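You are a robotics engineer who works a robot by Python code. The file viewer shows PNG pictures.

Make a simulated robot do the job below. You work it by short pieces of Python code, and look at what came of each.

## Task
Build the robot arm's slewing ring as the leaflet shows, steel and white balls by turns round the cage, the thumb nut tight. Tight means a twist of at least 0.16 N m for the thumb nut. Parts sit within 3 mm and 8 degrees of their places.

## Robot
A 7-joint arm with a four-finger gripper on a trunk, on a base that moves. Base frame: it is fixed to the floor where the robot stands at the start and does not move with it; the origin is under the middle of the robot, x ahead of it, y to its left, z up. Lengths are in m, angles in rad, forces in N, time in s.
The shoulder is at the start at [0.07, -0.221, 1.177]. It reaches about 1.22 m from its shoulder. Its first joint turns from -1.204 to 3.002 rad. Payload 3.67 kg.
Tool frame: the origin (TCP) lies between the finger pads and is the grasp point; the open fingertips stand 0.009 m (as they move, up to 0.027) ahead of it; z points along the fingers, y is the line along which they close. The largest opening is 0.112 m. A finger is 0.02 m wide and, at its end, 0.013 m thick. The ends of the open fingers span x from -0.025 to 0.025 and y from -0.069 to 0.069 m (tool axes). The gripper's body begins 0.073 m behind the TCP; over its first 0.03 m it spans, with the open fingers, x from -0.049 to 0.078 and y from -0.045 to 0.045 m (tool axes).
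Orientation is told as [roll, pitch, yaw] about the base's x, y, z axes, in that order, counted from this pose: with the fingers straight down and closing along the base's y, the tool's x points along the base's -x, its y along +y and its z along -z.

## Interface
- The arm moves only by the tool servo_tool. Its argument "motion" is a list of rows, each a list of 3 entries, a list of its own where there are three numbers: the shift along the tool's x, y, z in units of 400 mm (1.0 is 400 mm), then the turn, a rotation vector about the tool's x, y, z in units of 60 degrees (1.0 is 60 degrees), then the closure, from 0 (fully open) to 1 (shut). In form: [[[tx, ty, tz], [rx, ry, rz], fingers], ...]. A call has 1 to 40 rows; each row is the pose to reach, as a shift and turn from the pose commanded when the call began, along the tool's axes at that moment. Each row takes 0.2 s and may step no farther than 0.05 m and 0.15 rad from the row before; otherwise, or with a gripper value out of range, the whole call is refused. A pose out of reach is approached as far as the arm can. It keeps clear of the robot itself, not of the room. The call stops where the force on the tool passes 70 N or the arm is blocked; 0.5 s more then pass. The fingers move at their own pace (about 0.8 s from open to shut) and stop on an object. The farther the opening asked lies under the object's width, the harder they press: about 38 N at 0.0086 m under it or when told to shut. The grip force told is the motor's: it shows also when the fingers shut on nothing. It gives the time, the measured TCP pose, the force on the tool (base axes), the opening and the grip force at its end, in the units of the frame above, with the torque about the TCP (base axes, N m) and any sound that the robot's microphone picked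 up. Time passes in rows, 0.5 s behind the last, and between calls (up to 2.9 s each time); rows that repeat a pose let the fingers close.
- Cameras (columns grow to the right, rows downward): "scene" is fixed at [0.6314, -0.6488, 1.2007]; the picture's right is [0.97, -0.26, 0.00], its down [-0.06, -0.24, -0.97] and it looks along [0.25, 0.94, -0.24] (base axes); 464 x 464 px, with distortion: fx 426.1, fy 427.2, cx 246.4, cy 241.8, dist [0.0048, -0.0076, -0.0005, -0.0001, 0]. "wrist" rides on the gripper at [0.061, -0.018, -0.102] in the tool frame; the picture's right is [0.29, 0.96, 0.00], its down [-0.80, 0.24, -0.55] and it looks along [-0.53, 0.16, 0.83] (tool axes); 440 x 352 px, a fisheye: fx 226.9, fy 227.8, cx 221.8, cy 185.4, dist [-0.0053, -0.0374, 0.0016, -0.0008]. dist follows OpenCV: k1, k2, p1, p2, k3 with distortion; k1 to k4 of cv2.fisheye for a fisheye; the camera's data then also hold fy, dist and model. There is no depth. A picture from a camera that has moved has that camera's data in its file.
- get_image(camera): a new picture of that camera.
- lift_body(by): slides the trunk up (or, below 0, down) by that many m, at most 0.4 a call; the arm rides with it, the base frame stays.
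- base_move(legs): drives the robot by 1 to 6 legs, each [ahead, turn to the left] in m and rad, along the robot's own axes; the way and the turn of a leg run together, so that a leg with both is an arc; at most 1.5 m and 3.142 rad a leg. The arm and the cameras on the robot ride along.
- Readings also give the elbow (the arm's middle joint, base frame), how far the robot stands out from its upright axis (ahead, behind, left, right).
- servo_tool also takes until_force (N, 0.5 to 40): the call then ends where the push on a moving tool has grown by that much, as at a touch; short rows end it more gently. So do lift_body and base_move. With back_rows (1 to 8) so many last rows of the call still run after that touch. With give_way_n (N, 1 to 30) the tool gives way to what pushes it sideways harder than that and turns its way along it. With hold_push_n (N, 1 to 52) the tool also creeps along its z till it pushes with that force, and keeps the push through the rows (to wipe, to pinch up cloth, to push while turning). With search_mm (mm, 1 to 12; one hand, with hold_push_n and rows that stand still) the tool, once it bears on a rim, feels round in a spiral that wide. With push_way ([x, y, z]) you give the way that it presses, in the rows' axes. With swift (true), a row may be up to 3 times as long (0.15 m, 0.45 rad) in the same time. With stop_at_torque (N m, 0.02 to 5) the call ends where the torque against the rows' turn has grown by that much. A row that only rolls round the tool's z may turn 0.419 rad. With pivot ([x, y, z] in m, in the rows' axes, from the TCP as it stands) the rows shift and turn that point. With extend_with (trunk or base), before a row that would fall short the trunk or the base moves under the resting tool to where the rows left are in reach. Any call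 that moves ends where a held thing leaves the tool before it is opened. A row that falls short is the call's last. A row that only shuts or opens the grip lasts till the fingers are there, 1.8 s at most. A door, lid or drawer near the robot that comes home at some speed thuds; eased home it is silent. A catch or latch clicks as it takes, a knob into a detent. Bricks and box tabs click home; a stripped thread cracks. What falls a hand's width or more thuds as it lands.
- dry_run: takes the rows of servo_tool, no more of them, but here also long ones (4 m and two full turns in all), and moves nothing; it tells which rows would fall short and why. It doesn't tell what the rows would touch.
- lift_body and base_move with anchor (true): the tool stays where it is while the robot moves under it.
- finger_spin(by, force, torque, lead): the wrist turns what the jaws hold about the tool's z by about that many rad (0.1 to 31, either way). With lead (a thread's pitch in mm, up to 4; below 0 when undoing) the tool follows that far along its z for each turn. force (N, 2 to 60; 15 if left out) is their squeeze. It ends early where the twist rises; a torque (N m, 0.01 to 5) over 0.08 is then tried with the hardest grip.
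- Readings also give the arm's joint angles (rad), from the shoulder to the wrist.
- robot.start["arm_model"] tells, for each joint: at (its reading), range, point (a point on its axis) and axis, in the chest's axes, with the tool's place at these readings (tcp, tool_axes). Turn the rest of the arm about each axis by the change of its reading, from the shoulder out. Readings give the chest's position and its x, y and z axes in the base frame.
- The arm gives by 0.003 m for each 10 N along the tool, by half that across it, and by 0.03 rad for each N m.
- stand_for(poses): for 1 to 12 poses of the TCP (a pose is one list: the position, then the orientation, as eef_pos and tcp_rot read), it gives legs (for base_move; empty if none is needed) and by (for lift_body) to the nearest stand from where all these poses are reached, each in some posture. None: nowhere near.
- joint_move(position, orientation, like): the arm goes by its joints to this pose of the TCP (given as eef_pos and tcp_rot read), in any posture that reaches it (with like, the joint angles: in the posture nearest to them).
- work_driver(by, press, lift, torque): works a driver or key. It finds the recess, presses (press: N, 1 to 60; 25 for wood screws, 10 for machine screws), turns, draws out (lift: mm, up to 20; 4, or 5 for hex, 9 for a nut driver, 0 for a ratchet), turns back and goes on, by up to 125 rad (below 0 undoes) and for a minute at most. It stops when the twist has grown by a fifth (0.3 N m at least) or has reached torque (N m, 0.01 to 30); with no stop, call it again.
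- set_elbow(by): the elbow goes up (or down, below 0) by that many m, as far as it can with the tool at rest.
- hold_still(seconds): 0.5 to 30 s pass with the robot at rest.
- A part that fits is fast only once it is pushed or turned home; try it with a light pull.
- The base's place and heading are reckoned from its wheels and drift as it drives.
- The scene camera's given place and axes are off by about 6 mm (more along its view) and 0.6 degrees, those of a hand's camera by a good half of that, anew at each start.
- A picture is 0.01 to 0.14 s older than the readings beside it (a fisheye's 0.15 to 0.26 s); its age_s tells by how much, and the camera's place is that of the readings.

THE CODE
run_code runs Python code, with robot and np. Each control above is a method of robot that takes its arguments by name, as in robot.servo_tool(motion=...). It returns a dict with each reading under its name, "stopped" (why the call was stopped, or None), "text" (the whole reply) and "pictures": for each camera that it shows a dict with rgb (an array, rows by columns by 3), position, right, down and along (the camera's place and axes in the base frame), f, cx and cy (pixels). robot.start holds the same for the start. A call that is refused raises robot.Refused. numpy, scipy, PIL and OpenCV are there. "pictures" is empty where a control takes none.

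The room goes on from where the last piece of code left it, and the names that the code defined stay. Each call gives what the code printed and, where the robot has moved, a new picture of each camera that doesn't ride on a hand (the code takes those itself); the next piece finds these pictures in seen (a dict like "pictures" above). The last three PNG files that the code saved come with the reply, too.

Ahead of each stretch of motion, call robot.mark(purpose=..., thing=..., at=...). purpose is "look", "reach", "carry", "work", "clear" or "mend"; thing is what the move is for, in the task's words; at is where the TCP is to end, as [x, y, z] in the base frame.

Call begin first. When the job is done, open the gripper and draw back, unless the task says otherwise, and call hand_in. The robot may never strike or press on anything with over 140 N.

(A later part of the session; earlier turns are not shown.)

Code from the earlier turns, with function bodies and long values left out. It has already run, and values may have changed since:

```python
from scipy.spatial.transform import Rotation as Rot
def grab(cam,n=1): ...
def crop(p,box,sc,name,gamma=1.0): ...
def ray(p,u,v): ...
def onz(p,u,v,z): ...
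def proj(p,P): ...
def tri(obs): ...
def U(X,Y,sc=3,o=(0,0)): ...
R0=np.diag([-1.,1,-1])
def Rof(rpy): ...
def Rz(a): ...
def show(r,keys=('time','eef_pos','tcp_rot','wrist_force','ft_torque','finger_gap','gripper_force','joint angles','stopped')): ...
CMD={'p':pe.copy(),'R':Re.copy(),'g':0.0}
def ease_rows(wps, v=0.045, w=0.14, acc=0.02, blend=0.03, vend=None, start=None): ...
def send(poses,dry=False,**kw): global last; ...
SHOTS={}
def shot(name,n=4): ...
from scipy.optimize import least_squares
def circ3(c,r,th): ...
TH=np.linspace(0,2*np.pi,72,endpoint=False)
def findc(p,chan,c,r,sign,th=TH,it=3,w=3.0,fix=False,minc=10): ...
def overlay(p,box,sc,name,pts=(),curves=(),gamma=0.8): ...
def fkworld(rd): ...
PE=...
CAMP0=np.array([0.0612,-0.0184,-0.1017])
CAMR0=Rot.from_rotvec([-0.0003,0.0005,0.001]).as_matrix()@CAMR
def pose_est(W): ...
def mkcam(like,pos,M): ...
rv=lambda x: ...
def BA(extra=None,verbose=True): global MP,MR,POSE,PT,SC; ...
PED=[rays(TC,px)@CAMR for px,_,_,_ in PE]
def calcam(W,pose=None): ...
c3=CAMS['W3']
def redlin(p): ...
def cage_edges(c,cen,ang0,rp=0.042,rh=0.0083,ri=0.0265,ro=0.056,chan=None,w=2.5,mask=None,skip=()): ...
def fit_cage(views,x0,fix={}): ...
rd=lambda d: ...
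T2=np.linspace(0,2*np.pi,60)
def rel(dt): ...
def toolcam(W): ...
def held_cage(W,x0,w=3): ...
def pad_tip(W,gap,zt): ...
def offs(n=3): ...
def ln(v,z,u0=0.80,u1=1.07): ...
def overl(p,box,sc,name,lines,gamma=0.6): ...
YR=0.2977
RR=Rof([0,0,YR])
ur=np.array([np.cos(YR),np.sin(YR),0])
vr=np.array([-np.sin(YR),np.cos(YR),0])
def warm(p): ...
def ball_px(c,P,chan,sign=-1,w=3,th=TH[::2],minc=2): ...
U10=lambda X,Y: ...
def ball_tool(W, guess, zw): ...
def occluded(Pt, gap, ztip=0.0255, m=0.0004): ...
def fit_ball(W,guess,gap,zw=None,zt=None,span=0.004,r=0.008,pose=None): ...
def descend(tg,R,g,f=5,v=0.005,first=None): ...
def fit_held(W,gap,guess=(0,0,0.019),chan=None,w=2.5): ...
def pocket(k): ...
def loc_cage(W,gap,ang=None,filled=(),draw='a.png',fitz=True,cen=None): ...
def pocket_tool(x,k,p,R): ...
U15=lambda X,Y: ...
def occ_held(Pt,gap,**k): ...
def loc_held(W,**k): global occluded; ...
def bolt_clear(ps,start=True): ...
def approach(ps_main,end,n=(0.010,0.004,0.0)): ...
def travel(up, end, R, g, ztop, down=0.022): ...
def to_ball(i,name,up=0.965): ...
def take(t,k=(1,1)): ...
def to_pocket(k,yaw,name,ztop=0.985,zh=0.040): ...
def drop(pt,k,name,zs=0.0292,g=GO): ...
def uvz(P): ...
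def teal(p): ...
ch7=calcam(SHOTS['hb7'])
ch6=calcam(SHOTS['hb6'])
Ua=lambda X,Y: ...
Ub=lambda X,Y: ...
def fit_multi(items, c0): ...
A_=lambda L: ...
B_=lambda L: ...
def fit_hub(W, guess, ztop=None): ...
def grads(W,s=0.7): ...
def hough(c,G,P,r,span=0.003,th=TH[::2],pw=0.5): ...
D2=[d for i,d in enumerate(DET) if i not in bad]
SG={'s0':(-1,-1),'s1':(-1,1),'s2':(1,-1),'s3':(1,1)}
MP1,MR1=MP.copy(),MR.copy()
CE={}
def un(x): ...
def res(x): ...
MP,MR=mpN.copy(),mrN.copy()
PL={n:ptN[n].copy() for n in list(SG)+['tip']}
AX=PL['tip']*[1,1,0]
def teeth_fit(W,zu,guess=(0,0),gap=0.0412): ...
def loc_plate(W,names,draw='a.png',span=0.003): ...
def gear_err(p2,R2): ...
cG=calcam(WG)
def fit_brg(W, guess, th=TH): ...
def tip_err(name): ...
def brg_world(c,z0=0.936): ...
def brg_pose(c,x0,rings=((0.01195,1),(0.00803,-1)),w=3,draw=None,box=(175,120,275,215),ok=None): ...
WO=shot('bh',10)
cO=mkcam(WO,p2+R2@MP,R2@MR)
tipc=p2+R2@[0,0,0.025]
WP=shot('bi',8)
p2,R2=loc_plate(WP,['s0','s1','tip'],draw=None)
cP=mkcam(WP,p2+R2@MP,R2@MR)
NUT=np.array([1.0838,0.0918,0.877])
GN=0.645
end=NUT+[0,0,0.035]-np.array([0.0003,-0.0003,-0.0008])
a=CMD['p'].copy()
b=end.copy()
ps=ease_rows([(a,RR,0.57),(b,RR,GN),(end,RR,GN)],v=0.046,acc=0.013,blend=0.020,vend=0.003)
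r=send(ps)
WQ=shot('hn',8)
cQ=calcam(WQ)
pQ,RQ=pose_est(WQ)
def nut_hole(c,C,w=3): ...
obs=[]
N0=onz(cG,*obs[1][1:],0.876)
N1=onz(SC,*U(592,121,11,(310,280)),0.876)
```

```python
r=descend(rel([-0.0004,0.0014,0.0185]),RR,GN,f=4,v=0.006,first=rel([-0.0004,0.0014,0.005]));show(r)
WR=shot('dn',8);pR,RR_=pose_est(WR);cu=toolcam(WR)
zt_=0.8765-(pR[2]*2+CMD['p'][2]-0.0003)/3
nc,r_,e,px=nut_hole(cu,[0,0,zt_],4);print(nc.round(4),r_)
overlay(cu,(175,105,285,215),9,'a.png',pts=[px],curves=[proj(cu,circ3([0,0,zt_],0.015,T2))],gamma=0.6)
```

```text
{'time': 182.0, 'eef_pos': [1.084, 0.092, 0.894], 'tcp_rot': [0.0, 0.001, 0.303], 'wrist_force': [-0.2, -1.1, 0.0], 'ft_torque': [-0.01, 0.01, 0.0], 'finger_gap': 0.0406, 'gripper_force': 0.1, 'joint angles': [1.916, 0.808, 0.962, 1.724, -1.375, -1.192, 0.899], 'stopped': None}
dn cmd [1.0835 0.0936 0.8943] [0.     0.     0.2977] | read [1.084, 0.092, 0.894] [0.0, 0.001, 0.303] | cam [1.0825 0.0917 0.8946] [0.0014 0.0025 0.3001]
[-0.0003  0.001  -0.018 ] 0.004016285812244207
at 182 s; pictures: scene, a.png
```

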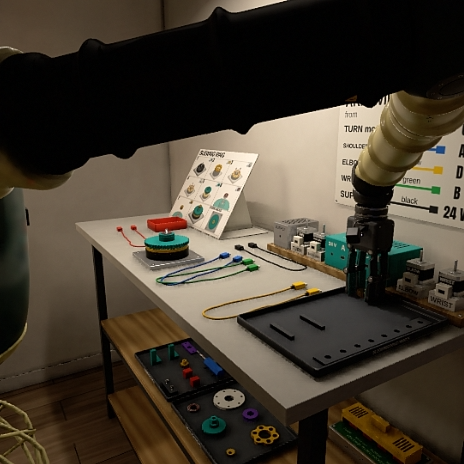

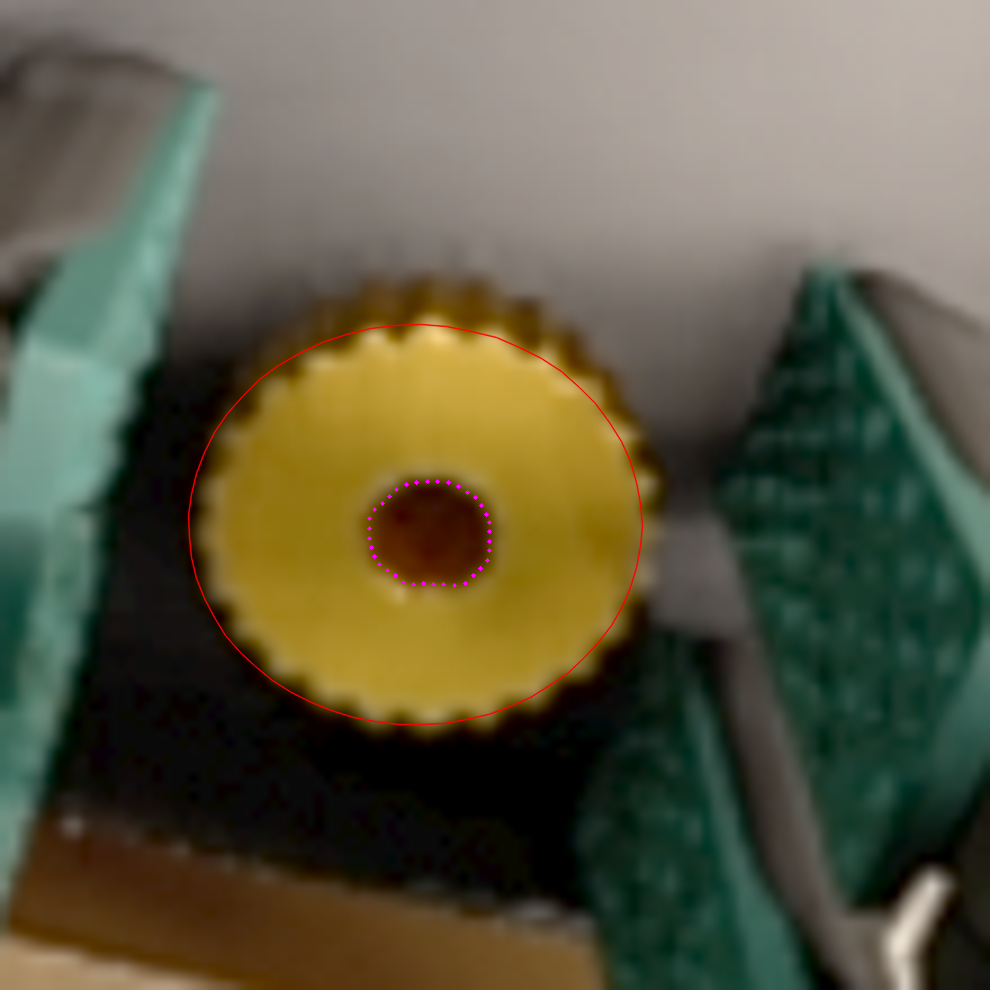

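```python
GNH=0.80
r=send([(CMD['p'],RR,GNH)]);show(r)
WS=shot('gn',8);cu=toolcam(WS);nc,r_,e,px=nut_hole(cu,[0,0,zt_],4);print('nut in hand',nc.round(4),r_)
assert 0.026<r['finger_gap']<0.031
YN=YR+3.0;RN=Rof([0,0,YN]);NH=np.array([nc[0],nc[1],0])
end=AX-Rz(YN)@NH+[0,0,0.978]-np.array([0.0005,0.0003,-0.0003])
a=CMD['p'].copy();a[2]=0.965;b=end.copy();b[2]=1.003
ps=ease_rows([(a,RR,GNH),((a+b)/2,Rof([0,0,YR+1.5]),GNH),(b,RN,GNH),(end,RN,GNH)],v=0.044,w=0.145,acc=0.012,blend=0.020,vend=0.003)
print(len(ps),[(np.linalg.norm((p_-AX)[:2]).round(3),p_[2].round(3)) for p_,_,_ in ps[-7:]]);print(send(ps,dry=True))
```

```text
{'time': 183.1, 'eef_pos': [1.0841, 0.0924, 0.894], 'tcp_rot': [0.002, 0.001, 0.303], 'wrist_force': [-0.4, 0.4, 0.4], 'ft_torque': [0.01, 0.03, 0.01], 'finger_gap': 0.0281, 'gripper_force': 19.1, 'joint angles': [1.915, 0.806, 0.962, 1.724, -1.374, -1.192, 0.897], 'stopped': None}
gn cmd [1.0835 0.0936 0.8943] [0.     0.     0.2977] | read [1.0841, 0.0924, 0.894] [0.002, 0.001, 0.303] | cam [1.0825 0.0921 0.8945] [0.0025 0.0034 0.3002]
nut in hand [ 0.0013  0.0006 -0.018 ] 0.004132292839870429
28 [(np.float64(0.058), np.float64(0.999)), (np.float64(0.036), np.float64(1.0)), (np.float64(0.017), np.float64(1.002)), (np.float64(0.004), np.float64(1.002)), (np.float64(0.001), np.float64(0.991)), (np.float64(0.001), np.float64(0.981)), (np.float64(0.001), np.float64(0.978))]
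every row is in reach
at 183 s; pictures: scene
```

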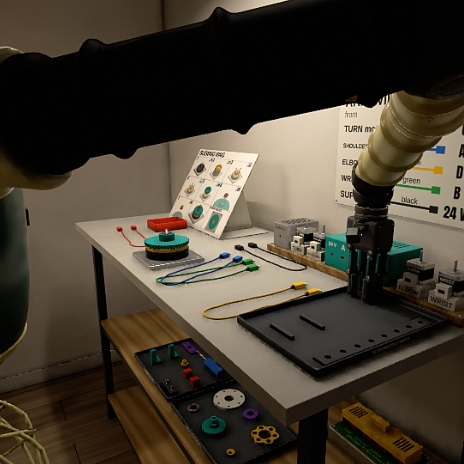

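```python
def nut_outline(W,C):
    c=toolcam(W);f=W['f32'];ch=np.sqrt(np.clip(f[...,0]-f[...,2],0,None)/255)*255
    th=np.linspace(0,2*np.pi,180,endpoint=False);th=th[(np.abs(np.cos(th))>0.45)]
    return findc(c,np.sqrt(f[...,0]/255)*255,C,0.0146,-1,th=th,w=2.5,minc=4)
for s,C in(('hn',[0.0006,0.002,-0.0373]),('dn',[-0.0003,0.001,zt_]),('gn',[0.0013,0.0006,zt_])):
    o=nut_outline(SHOTS[s],np.array(C));print(s,o[0].round(4),round(o[1],5),round(o[2],2))
overlay(toolcam(WS),(175,105,285,215),9,'b.png',pts=[o[3],px],gamma=0.6)
robot.mark(purpose='carry',thing='thumb nut',at=[float(end[0]),float(end[1]),0.973])
r=send(ps);show(r);print([l for l in r['text'].split('\n') if 'allow' in l])
WT=shot('na',8);p2,R2=loc_plate(WT,['s2','s3'],draw='a.png')
cu=toolcam(WT);nc,r_,e,px=nut_hole(cu,[0.0013,0.0006,zt_],3);print('nut in hand',nc.round(4),r_)
print('axis in upright tool frame',(R0@R2.T@(PL['tip']-p2)).round(4))
```

```text
hn [ 0.0007  0.0017 -0.0373] 0.01475 0.21
dn [-0.0001  0.0009 -0.018 ] 0.01496 0.23
gn [ 0.0014  0.0007 -0.018 ] 0.01521 0.24
{'time': 189.0, 'eef_pos': [0.7128, 0.4847, 0.9765], 'tcp_rot': [-0.005, -0.001, -2.985], 'wrist_force': [0.6, -0.3, -1.2], 'ft_torque': [0.03, 0.04, 0.01], 'finger_gap': 0.0281, 'gripper_force': 18.5, 'joint angles': [1.817, 0.113, 1.363, 1.803, -1.368, -1.34, -1.264], 'stopped': None}
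["joints allow a turn about the tool's z of: [4.712, -1.745]"]
na cmd [0.7136 0.4855 0.9783] [ 0.      0.     -2.9855] | read [0.7128, 0.4847, 0.9765] [-0.005, -0.001, -2.985] | cam [0.7138 0.4843 0.9774] [-3.6000e-03 -9.0000e-04 -2.9877e+00]
pose fix [ 0.0029  0.001   0.0018  0.0001 -0.0003 -0.0009] res [ 1.6  0.8 -1.7 -0.8] tcp [0.7158 0.4853 0.9786] [-4.5000e-03 -1.2000e-03 -2.9865e+00]
nut in hand [ 0.0011 -0.0003 -0.018 ] 0.004048663884500246
axis in upright tool frame [ 0.0028  0.     -0.0348]
at 189 s; pictures: scene, b.png, a.png
```

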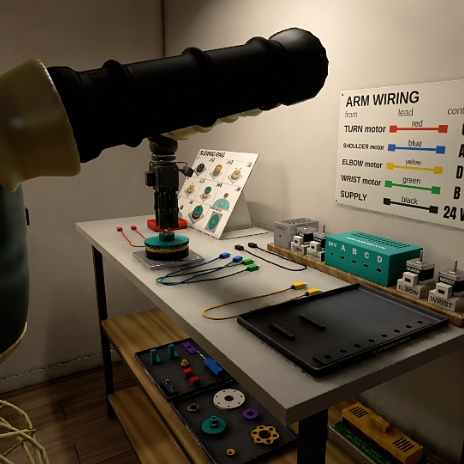

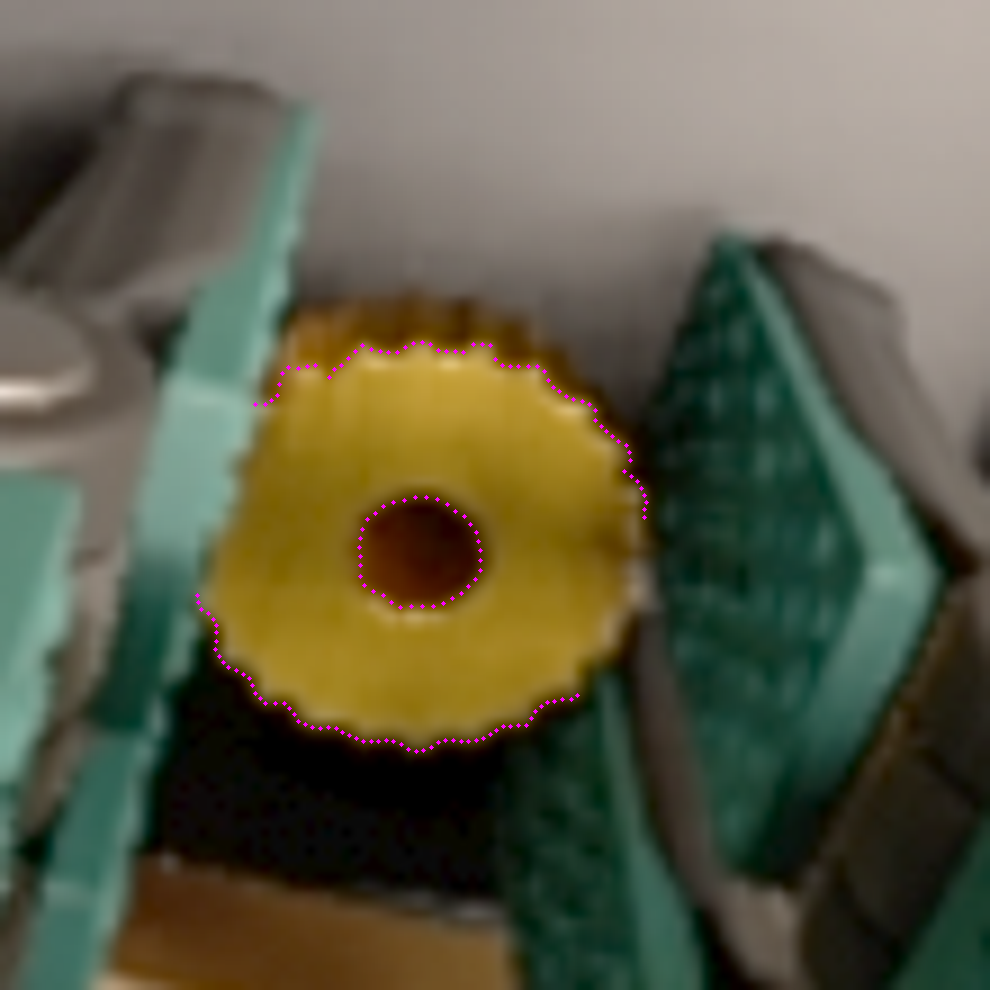

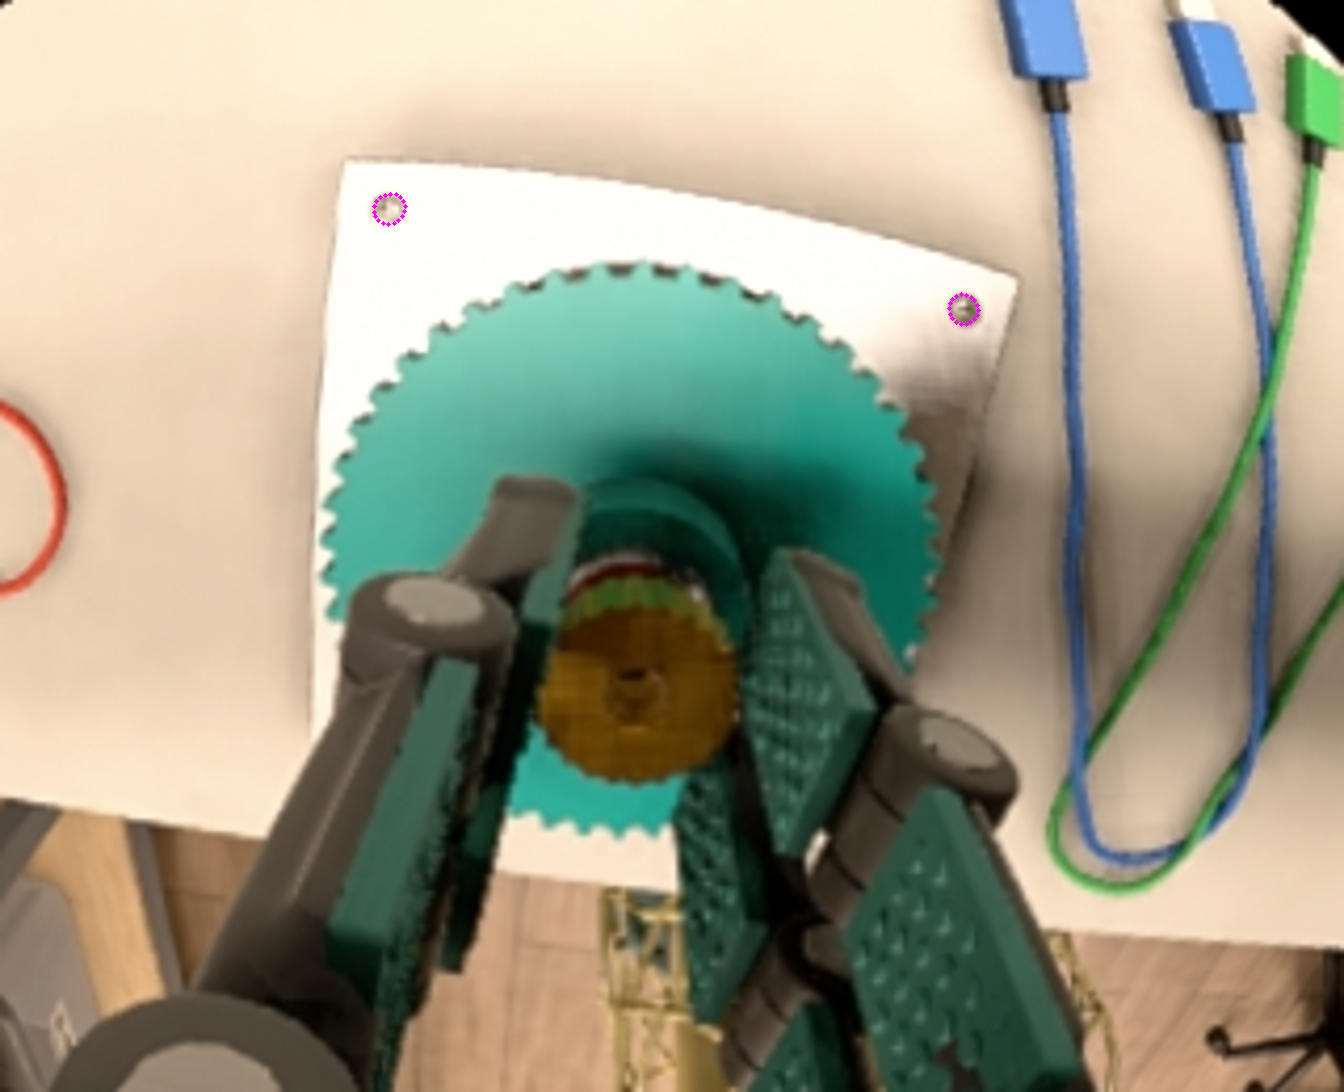

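```python
D3=list(D2)
for s,L in {'ga':['s0','s1'],'gb':['s0','s1'],'gc':['s0','s1','tip'],'ba':['s0','s1'],'bb':['s0','s1','tip'],'bd':['s0','s1','tip'],'bg':['s0','s1','tip'],'bi':['s0','s1','tip'],'na':['s2','s3']}.items():
    c=calcam(SHOTS[s]);G=grads(SHOTS[s])
    for n in L: D3.append((s,n,hough(c,G,PL[n],0.0032 if n=='tip' else 0.0034,span=0.003)[0]))
def refit(D,padw=1.0,held=True):
    sh=sorted({d[0] for d in D});P0={s:pose_est(SHOTS[s]) for s in sh}
    def un(x):
        mp=MP1+x[:3];mr=rv(x[3:6])@MR1;po={s:(P0[s][0]+x[17+6*i:20+6*i],rv(x[20+6*i:23+6*i])@P0[s][1]) for i,s in enumerate(sh)}
        ax,ay,half,ang,zs,ztip,cx,cy,cz,ca=x[6:16]
        pt={n:np.array([ax,ay,zs])+Rz(ang)@np.array([sx*half,sy*half,0]) for n,(sx,sy) in SG.items()};pt['tip']=np.array([ax,ay,ztip])
        for k in range(8): pt[k]=np.array([cx,cy,cz])+0.042*np.array([np.cos(ca+k*np.pi/4),np.sin(ca+k*np.pi/4),0])
        return mp,mr,po,pt
    def res(x):
        mp,mr,po,pt=un(x);r=[];cams={s:mkcam(SHOTS[s],p+R@mp,R@mr) for s,(p,R) in po.items()}
        for s,n,q in D: r.append((proj(cams[s],pt[n])[0]-q)/(0.35))
        for s,E in CE.items():
            for k,q in E: r.append((proj(cams[s],pt[k])[0]-q)/0.3)
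        r+=[(mp-CAMP0)/0.002,Rot.from_matrix(mr@CAMR0.T).as_rotvec()/0.004,[x[16]/0.002]]
        for i in range(len(sh)): r+=[x[17+6*i:20+6*i]/0.0007,x[20+6*i:23+6*i]/0.0012]
        for (px,sy,kind,xx),d0 in zip(PE,PED):
            d=d0@mr.T;Q=mp+d*((sy*0.0559-mp[1])/d[:,1])[:,None]
            r.append([padw*((Q[:,2].mean()-0.0085-x[16])/0.0005 if kind=='tip' else (Q[:,0].mean()-xx)/0.0004)])
        return np.concatenate(r)
    x0_=np.zeros(17+6*len(sh));x0_[6:16]=[0.7129,0.485,0.0627,0.277,0.8732,0.9439,0.7127,0.4841,0.9016,0.282]
    so=least_squares(res,x0_,loss='soft_l1',f_scale=2.5,x_scale=0.001);sd=np.sqrt(np.diag(np.linalg.inv(so.jac.T@so.jac)))
    mp,mr,po,pt=un(so.x);print('cost',round(so.cost,1),'mp',mp.round(4),'rot',Rot.from_matrix(mr@CAMR0.T).as_rotvec().round(4),sd[:6].round(4),'\n ',so.x[6:17].round(4),'na fix',so.x[17+6*sh.index('na'):][:6].round(4))
    p,R=po['na'];print('  tip in upright tool',(R0@R.T@(pt['tip']-p)).round(4))
    c=mkcam(WS,R0@mp,R0@mr);q=proj(toolcam(WS),[0.00135,0.00065,zt_])[0];print('  nut in hand',onz(c,*q,zt_).round(4))
    return mp,mr,po,pt
fa=refit(D3,1.0);fb=refit(D3,0.2)
ST=grab('scene',12);crop(ST,(145,205,190,255),24,'b.png',0.5)
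crop(WT,(185,115,265,200),14,'a.png',0.45)
```

```text
cost 102.7 mp [ 0.0617 -0.0188 -0.1009] rot [-0.0084 -0.0027 -0.0014] [0.0003 0.0002 0.0014 0.001  0.0014 0.0023] 
  [ 7.125e-01  4.848e-01  6.240e-02  2.782e-01  8.738e-01  9.445e-01
  7.124e-01  4.840e-01  9.018e-01  2.824e-01 -6.000e-04] na fix [ 0.0017  0.0007  0.0013  0.0002 -0.0006 -0.0001]
  tip in upright tool [ 0.0022 -0.     -0.0335]
  nut in hand [ 0.0014  0.0007 -0.018 ]
cost 91.6 mp [ 0.0629 -0.0188 -0.101 ] rot [-0.0087 -0.0036 -0.0006] [0.0004 0.0003 0.0015 0.001  0.0014 0.0029] 
  [ 7.118e-01  4.847e-01  6.270e-02  2.774e-01  8.732e-01  9.442e-01
  7.117e-01  4.838e-01  9.018e-01  2.814e-01 -6.000e-04] na fix [ 0.0005  0.0006  0.0014  0.0002 -0.0003 -0.0001]
  tip in upright tool [ 0.0016  0.0001 -0.034 ]
  nut in hand [ 0.0004  0.0007 -0.018 ]
at 189 s; pictures: b.png, a.png
```

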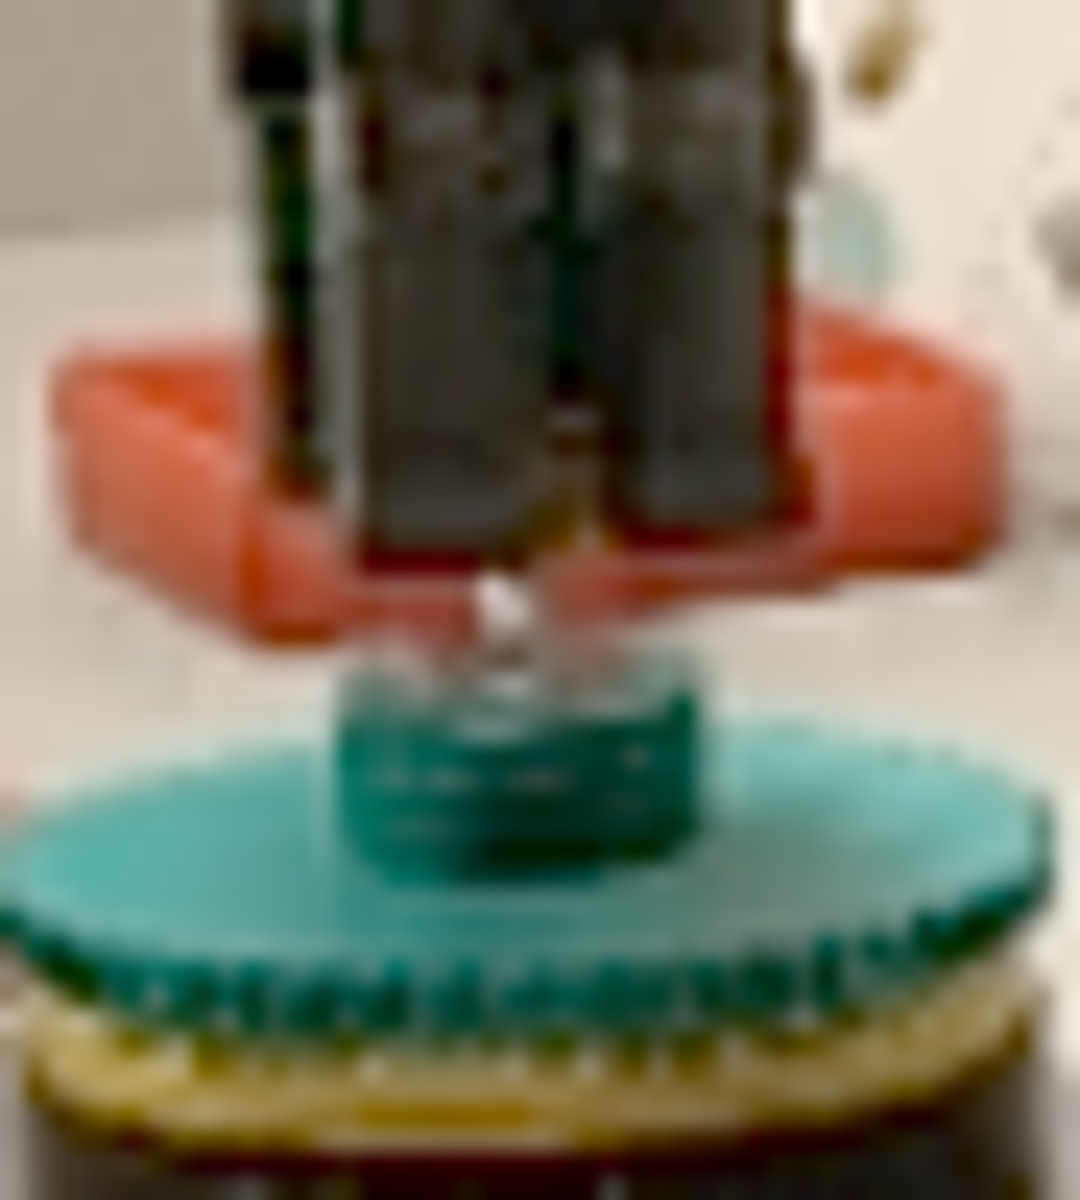

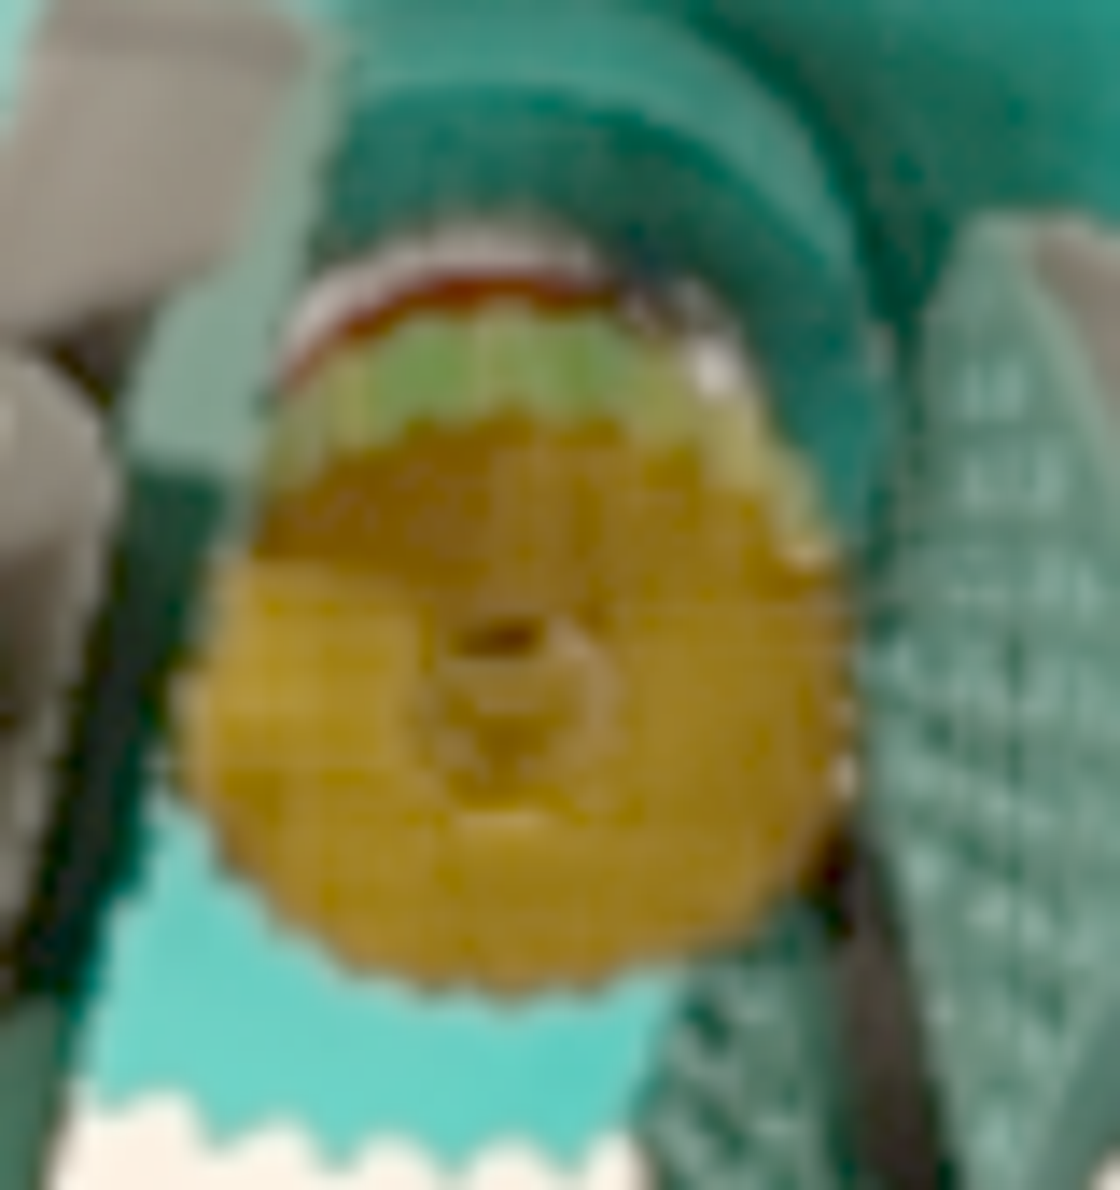

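```python
MP,MR=fb[0].copy(),fb[1].copy();PL={n:fb[3][n].copy() for n in list(SG)+['tip']};AX=PL['tip']*[1,1,0]
r=descend(rel([-0.0012,-0.0001,0.010]),RN,GNH,f=3.5,v=0.002,first=rel([-0.0012,-0.0001,0.0015]));print(r['text'])
def where(name,draw=None):
    W=shot(name,8);p,R=pose_est(W);c=calcam(W);L=[]
    for n in SG:
        m=proj(c,PL[n])[0];Pt=R.T@(PL[n]-p);d=PL[n]-c['position'];hitg=c['position']+d*(0.9125-c['position'][2])/d[2]
        if 8<m[1]<260 and np.linalg.norm((hitg-AX)[:2])>0.064 and not occluded(Pt[None],0.03,m=0.002)[0]: L.append(n)
    p2,R2=loc_plate(W,L,draw=draw);t=R0@R2.T@(PL['tip']-p2);print(L,'tip in upright tool',t.round(4));return W,p2,R2,t
W,p2,R2,t=where('nb')
crop(W,(185,115,265,200),12,'a.png',0.45)
```

```text
STOPPED: stopped in row 4: the force on the tool changed by as much as was asked; the commanded pose now lies on the row's line, as far along as the tool got
time: 190.4
eef_pos: [0.713, 0.4838, 0.9738]
tcp_rot: [-0.005, -0.001, -2.985]
wrist_force: [0.6, 0.0, 1.7]
ft_torque: [0.0, 0.01, -0.02]
finger_gap: 0.0281
gripper_force: 18.4
joint angles: [1.813, 0.113, 1.365, 1.805, -1.375, -1.34, -1.26]
elbow: [0.8946, 0.0513, 1.2949]
joints allow a turn about the tool's z of: [4.712, -1.745]
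trunk travel left (down, up): [-0.627, 0.213]
robot x, y, heading: [0.2664, 0.0545, 0.389]
stands out: [0.669, 0.28, 0.3, 0.32]
chest position: [0.265, 0.0535, 1.1785]
chest axes: [[0.9239, 0.3826, -0.0002], [-0.3826, 0.9239, 0.0002], [0.0002, -0.0001, 1.0]]
stopped in row 4: the force on the tool changed by as much as was asked; the commanded pose now lies on the row's line, as far along as the tool got
nb cmd [0.7124 0.4854 0.9748] [ 0.      0.     -2.9855] | read [0.713, 0.4838, 0.9738] [-0.005, -0.001, -2.985] | cam [0.7143 0.4849 0.9741] [-4.0000e-03  1.4000e-03 -2.9873e+00]
pose fix [-0.0004 -0.0002  0.0003 -0.     -0.     -0.0008] res [ 0.1  0.5 -0.2 -0.5] tcp [0.7128 0.4843 0.9746] [-5.4000e-03  1.0000e-04 -2.9864e+00]
['s2', 's3'] tip in upright tool [ 0.0009 -0.0004 -0.0305]
at 190 s; pictures: scene, a.png
```

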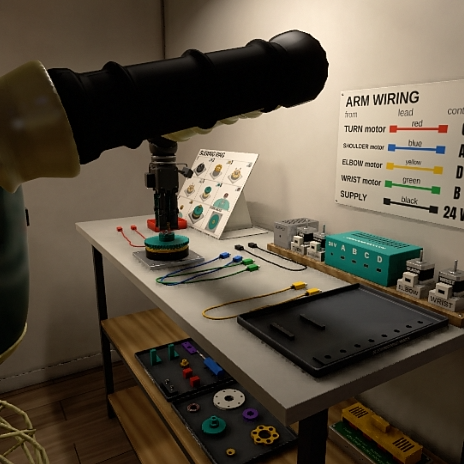

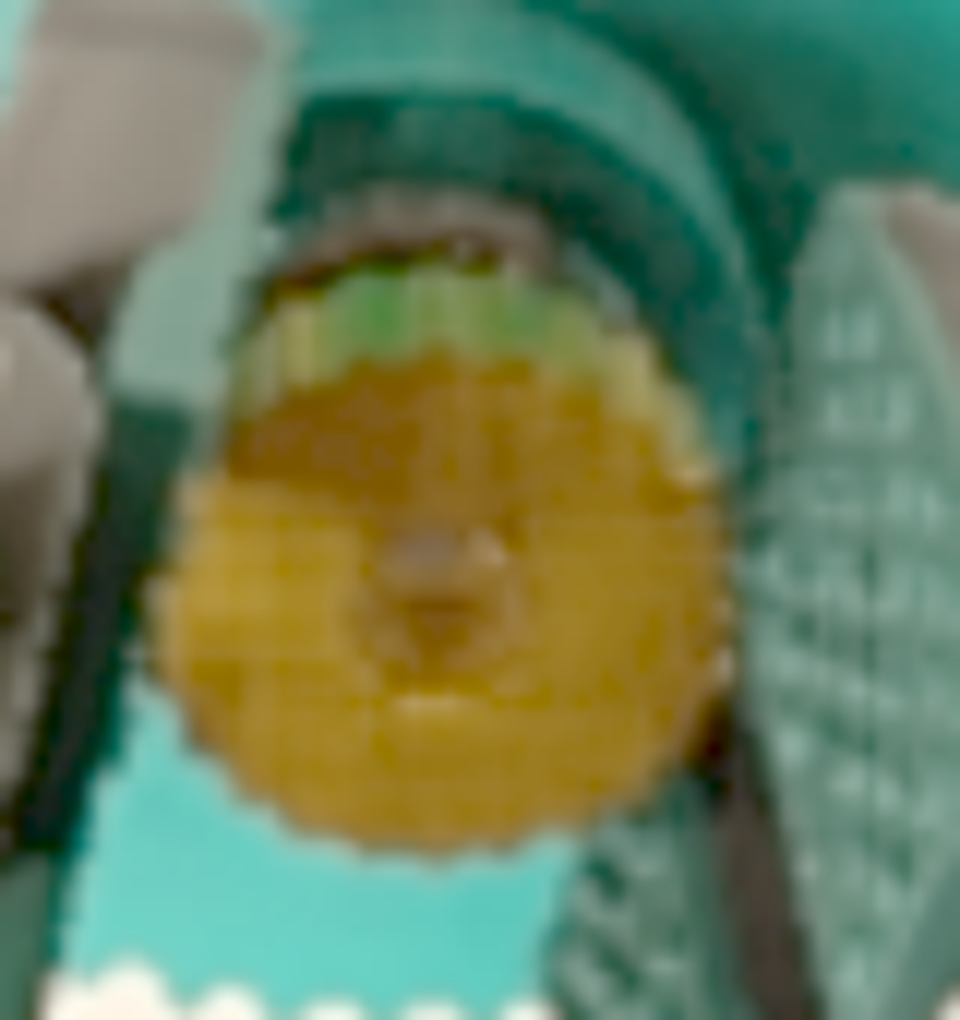

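```python
robot.mark(purpose='work',thing='thumb nut',at=[float(AX[0]),float(AX[1]),0.965])
angs=np.cumsum([0.1,0.2]+[0.3]*12+[0.2,0.1])
rows=[[[0,0,0],[0,0,float(a/(np.pi/3))],GNH] for a in angs]
z0=p2[2]
r=robot.servo_tool(motion=rows,hold_push_n=4,stop_at_torque=0.25);last=r;print(r['text'])
def resync(r,g):
    pf,Rf=fkworld(r);CMD.update(p=(np.array(r['eef_pos'])+pf)/2,R=Rot.from_matrix(np.array([Rof(r['tcp_rot']),Rf])).mean().as_matrix(),g=g)
resync(r,GNH)
W,p2,R2,t=where('nc',draw='b.png')
crop(W,(185,115,265,200),12,'a.png',0.5)
```

```text
time: 194.3
eef_pos: [0.7116, 0.4842, 0.9689]
tcp_rot: [-0.002, 0.002, -0.906]
wrist_force: [-1.9, -3.3, 3.1]
ft_torque: [-0.07, 0.03, 0.0]
finger_gap: 0.028
gripper_force: 17.2
joint angles: [2.419, -0.248, 0.75, 1.801, -0.499, -0.709, 2.417]
elbow: [0.6805, 0.1516, 1.5339]
joints allow a turn about the tool's z of: [0.0, -5.934]
trunk travel left (down, up): [-0.627, 0.213]
robot x, y, heading: [0.2664, 0.0545, 0.389]
stands out: [0.643, 0.28, 0.306, 0.303]
chest position: [0.2646, 0.0533, 1.1785]
chest axes: [[0.924, 0.3825, 0.0003], [-0.3825, 0.924, 0.0002], [-0.0002, -0.0003, 1.0]]
nc cmd [0.7123 0.4844 0.9692] [-0.0028  0.0026 -0.9056] | read [0.7116, 0.4842, 0.9689] [-0.002, 0.002, -0.906] | cam [0.7131 0.4842 0.9681] [-0.0021  0.0031 -0.9068]
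pose fix [-0.0007 -0.0003  0.0002 -0.0004  0.0004  0.0175] res [ 4.3  6.1 -3.2 -2.   0.8 -4.3] tcp [0.7121 0.4841 0.9692] [-0.0033  0.0025 -0.8881]
['s0', 's1', 's3'] tip in upright tool [-0.0006  0.0003 -0.025 ]
at 194 s; pictures: scene, b.png, a.png
```

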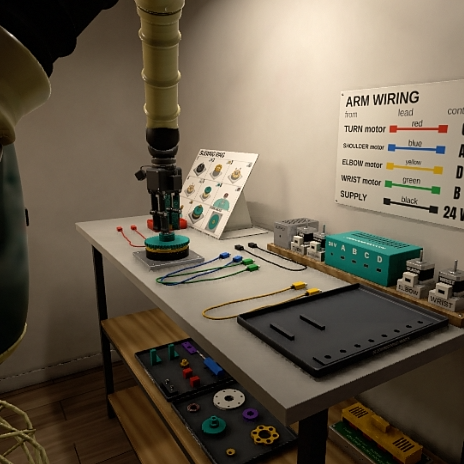

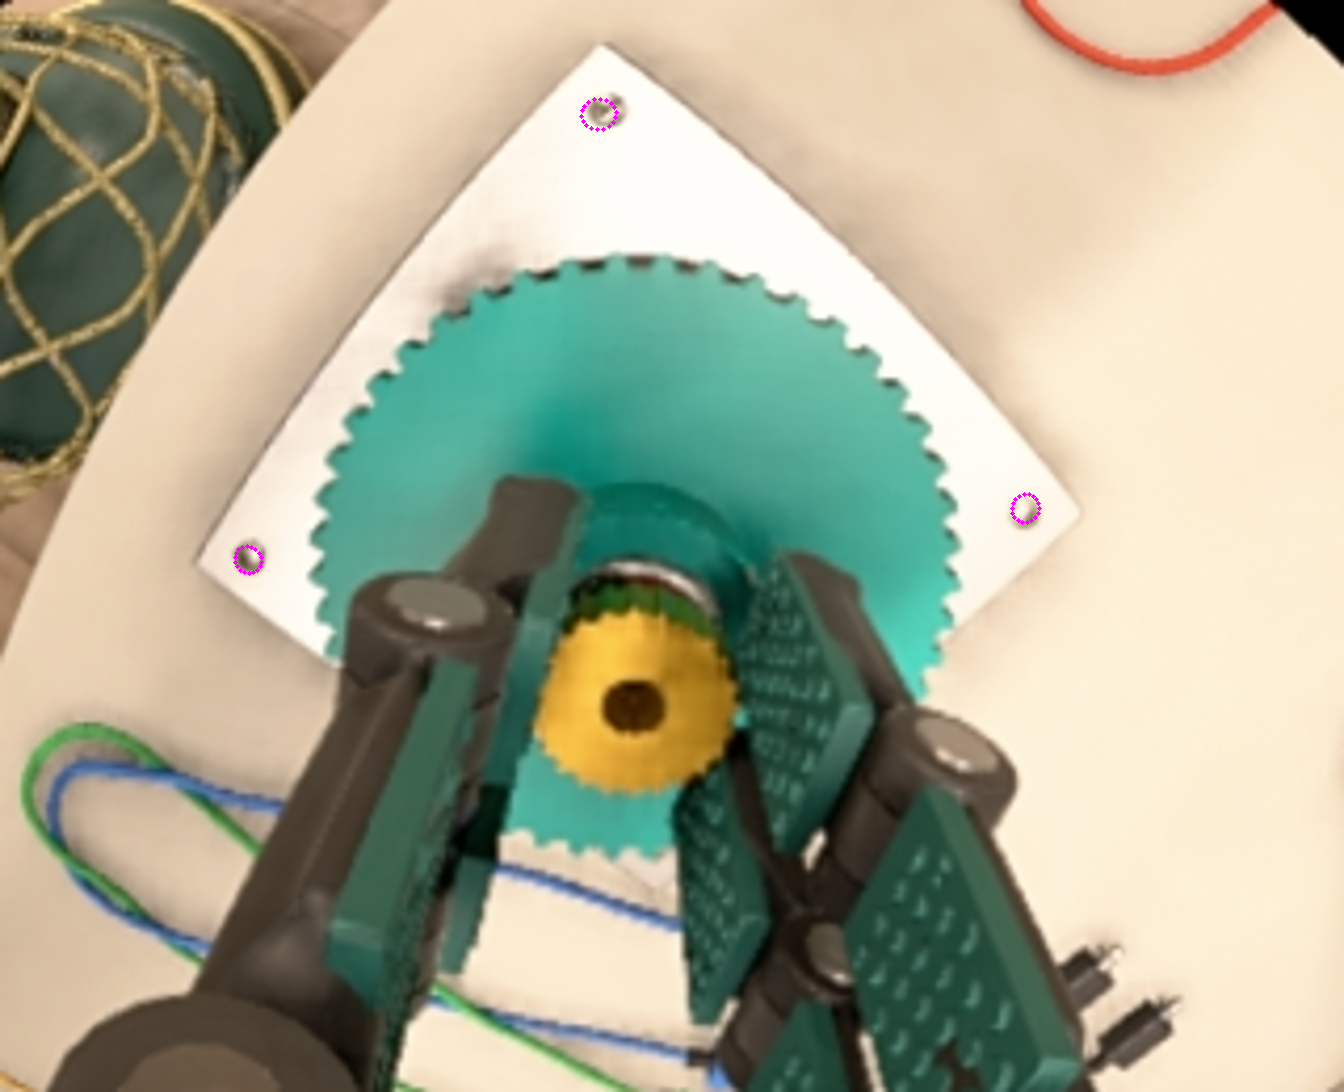

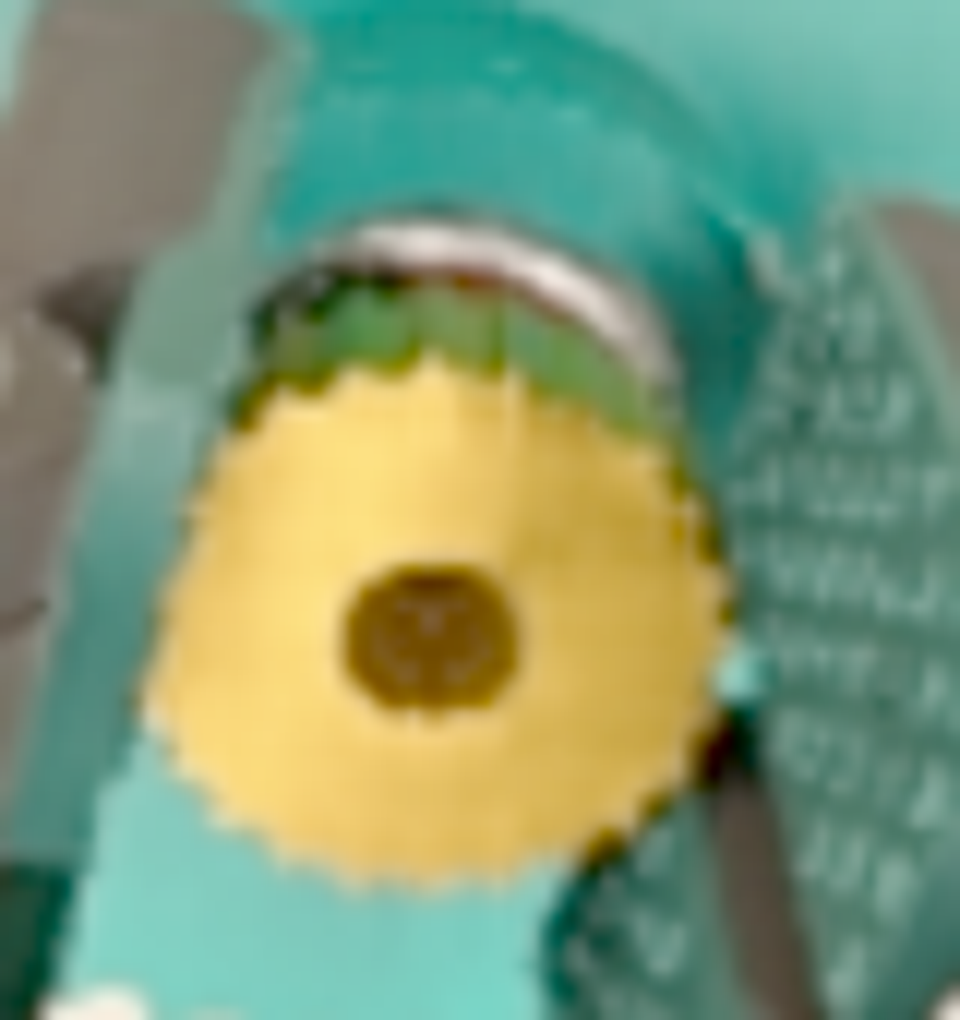

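```python
def nut_height(W,p2,R2):
    c=mkcam(W,p2+R2@MP,R2@MR);best=None;G=grads(W)
    for z in np.arange(0.944,0.959,0.001):
        q,s_,a=hough(c,G,AX+[0,0,z],0.004,span=0.0005)
        if best is None or s_>best[0]: best=(s_,q)
    o,d=ray(c,*best[1]);t=((AX-o)[:2]@d[:2])/(d[:2]@d[:2]);P=o+d*t;print('nut top on the axis',P.round(4),'off',np.linalg.norm((P-AX)[:2]).round(4));return P[2]
W,p2,R2,t=where('nd');zn0=nut_height(W,p2,R2)
r=robot.finger_spin(by=31,force=15,torque=0.25,lead=1.25);last=r;print(r['text'])
resync(r,1-r['finger_gap']/0.112)
W,p2,R2,t=where('ne',draw='b.png');zn1=nut_height(W,p2,R2)
crop(W,(175,105,275,205),11,'a.png',0.55)
```

```text
nd cmd [0.7123 0.4844 0.9692] [-0.0028  0.0026 -0.9056] | read [0.7116, 0.4842, 0.9689] [-0.002, 0.002, -0.906] | cam [0.7131 0.4842 0.9681] [-0.0021  0.0031 -0.9068]
pose fix [-0.0007 -0.0003  0.0002 -0.0004  0.0004  0.0175] res [ 4.3  6.1 -3.2 -2.   0.8 -4.3] tcp [0.7121 0.4841 0.9692] [-0.0033  0.0025 -0.8881]
['s0', 's1', 's3'] tip in upright tool [-0.0006  0.0003 -0.025 ]
nut top on the axis [0.7115 0.4843 0.9554] off 0.0005
time: 259.8
eef_pos: [0.7128, 0.4853, 0.9658]
tcp_rot: [0.003, 0.001, -0.562]
wrist_force: [0.0, -0.1, 0.3]
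mean force: [-0.3, 0.32, -0.97]
ft_torque: [-0.01, -0.04, 0.01]
finger_gap: 0.0409
gripper_force: 0.1
joint angles: [2.436, -0.269, 0.731, 1.805, -0.459, -0.688, 2.044]
elbow: [0.6665, 0.1539, 1.5369]
trunk travel left (down, up): [-0.625, 0.215]
robot x, y, heading: [0.2664, 0.0545, 0.389]
stands out: [0.644, 0.28, 0.3, 0.304]
chest position: [0.2632, 0.0537, 1.177]
chest axes: [[0.9239, 0.3826, 0.0], [-0.3826, 0.9239, -0.0002], [-0.0001, 0.0002, 1.0]]
fingers rolled: 15.376
strokes: 6
ne cmd [0.7121 0.4849 0.9655] [ 0.0023  0.0009 -0.5618] | read [0.7128, 0.4853, 0.9658] [0.003, 0.001, -0.562] | cam [0.7121 0.4841 0.9674] [ 0.0026  0.0018 -0.5632]
pose fix [ 0.0004 -0.0011 -0.0004 -0.0002  0.0001  0.0012] res [ 0.5  1.2  0.5 -0.9 -1.  -0.5] tcp [0.7127 0.4836 0.9659] [ 0.002   0.0011 -0.5608]
['s0', 's1', 's3'] tip in upright tool [-0.0013  0.0005 -0.0217]
nut top on the axis [0.7117 0.4842 0.9521] off 0.0006
at 260 s; pictures: scene, b.png, a.png
```

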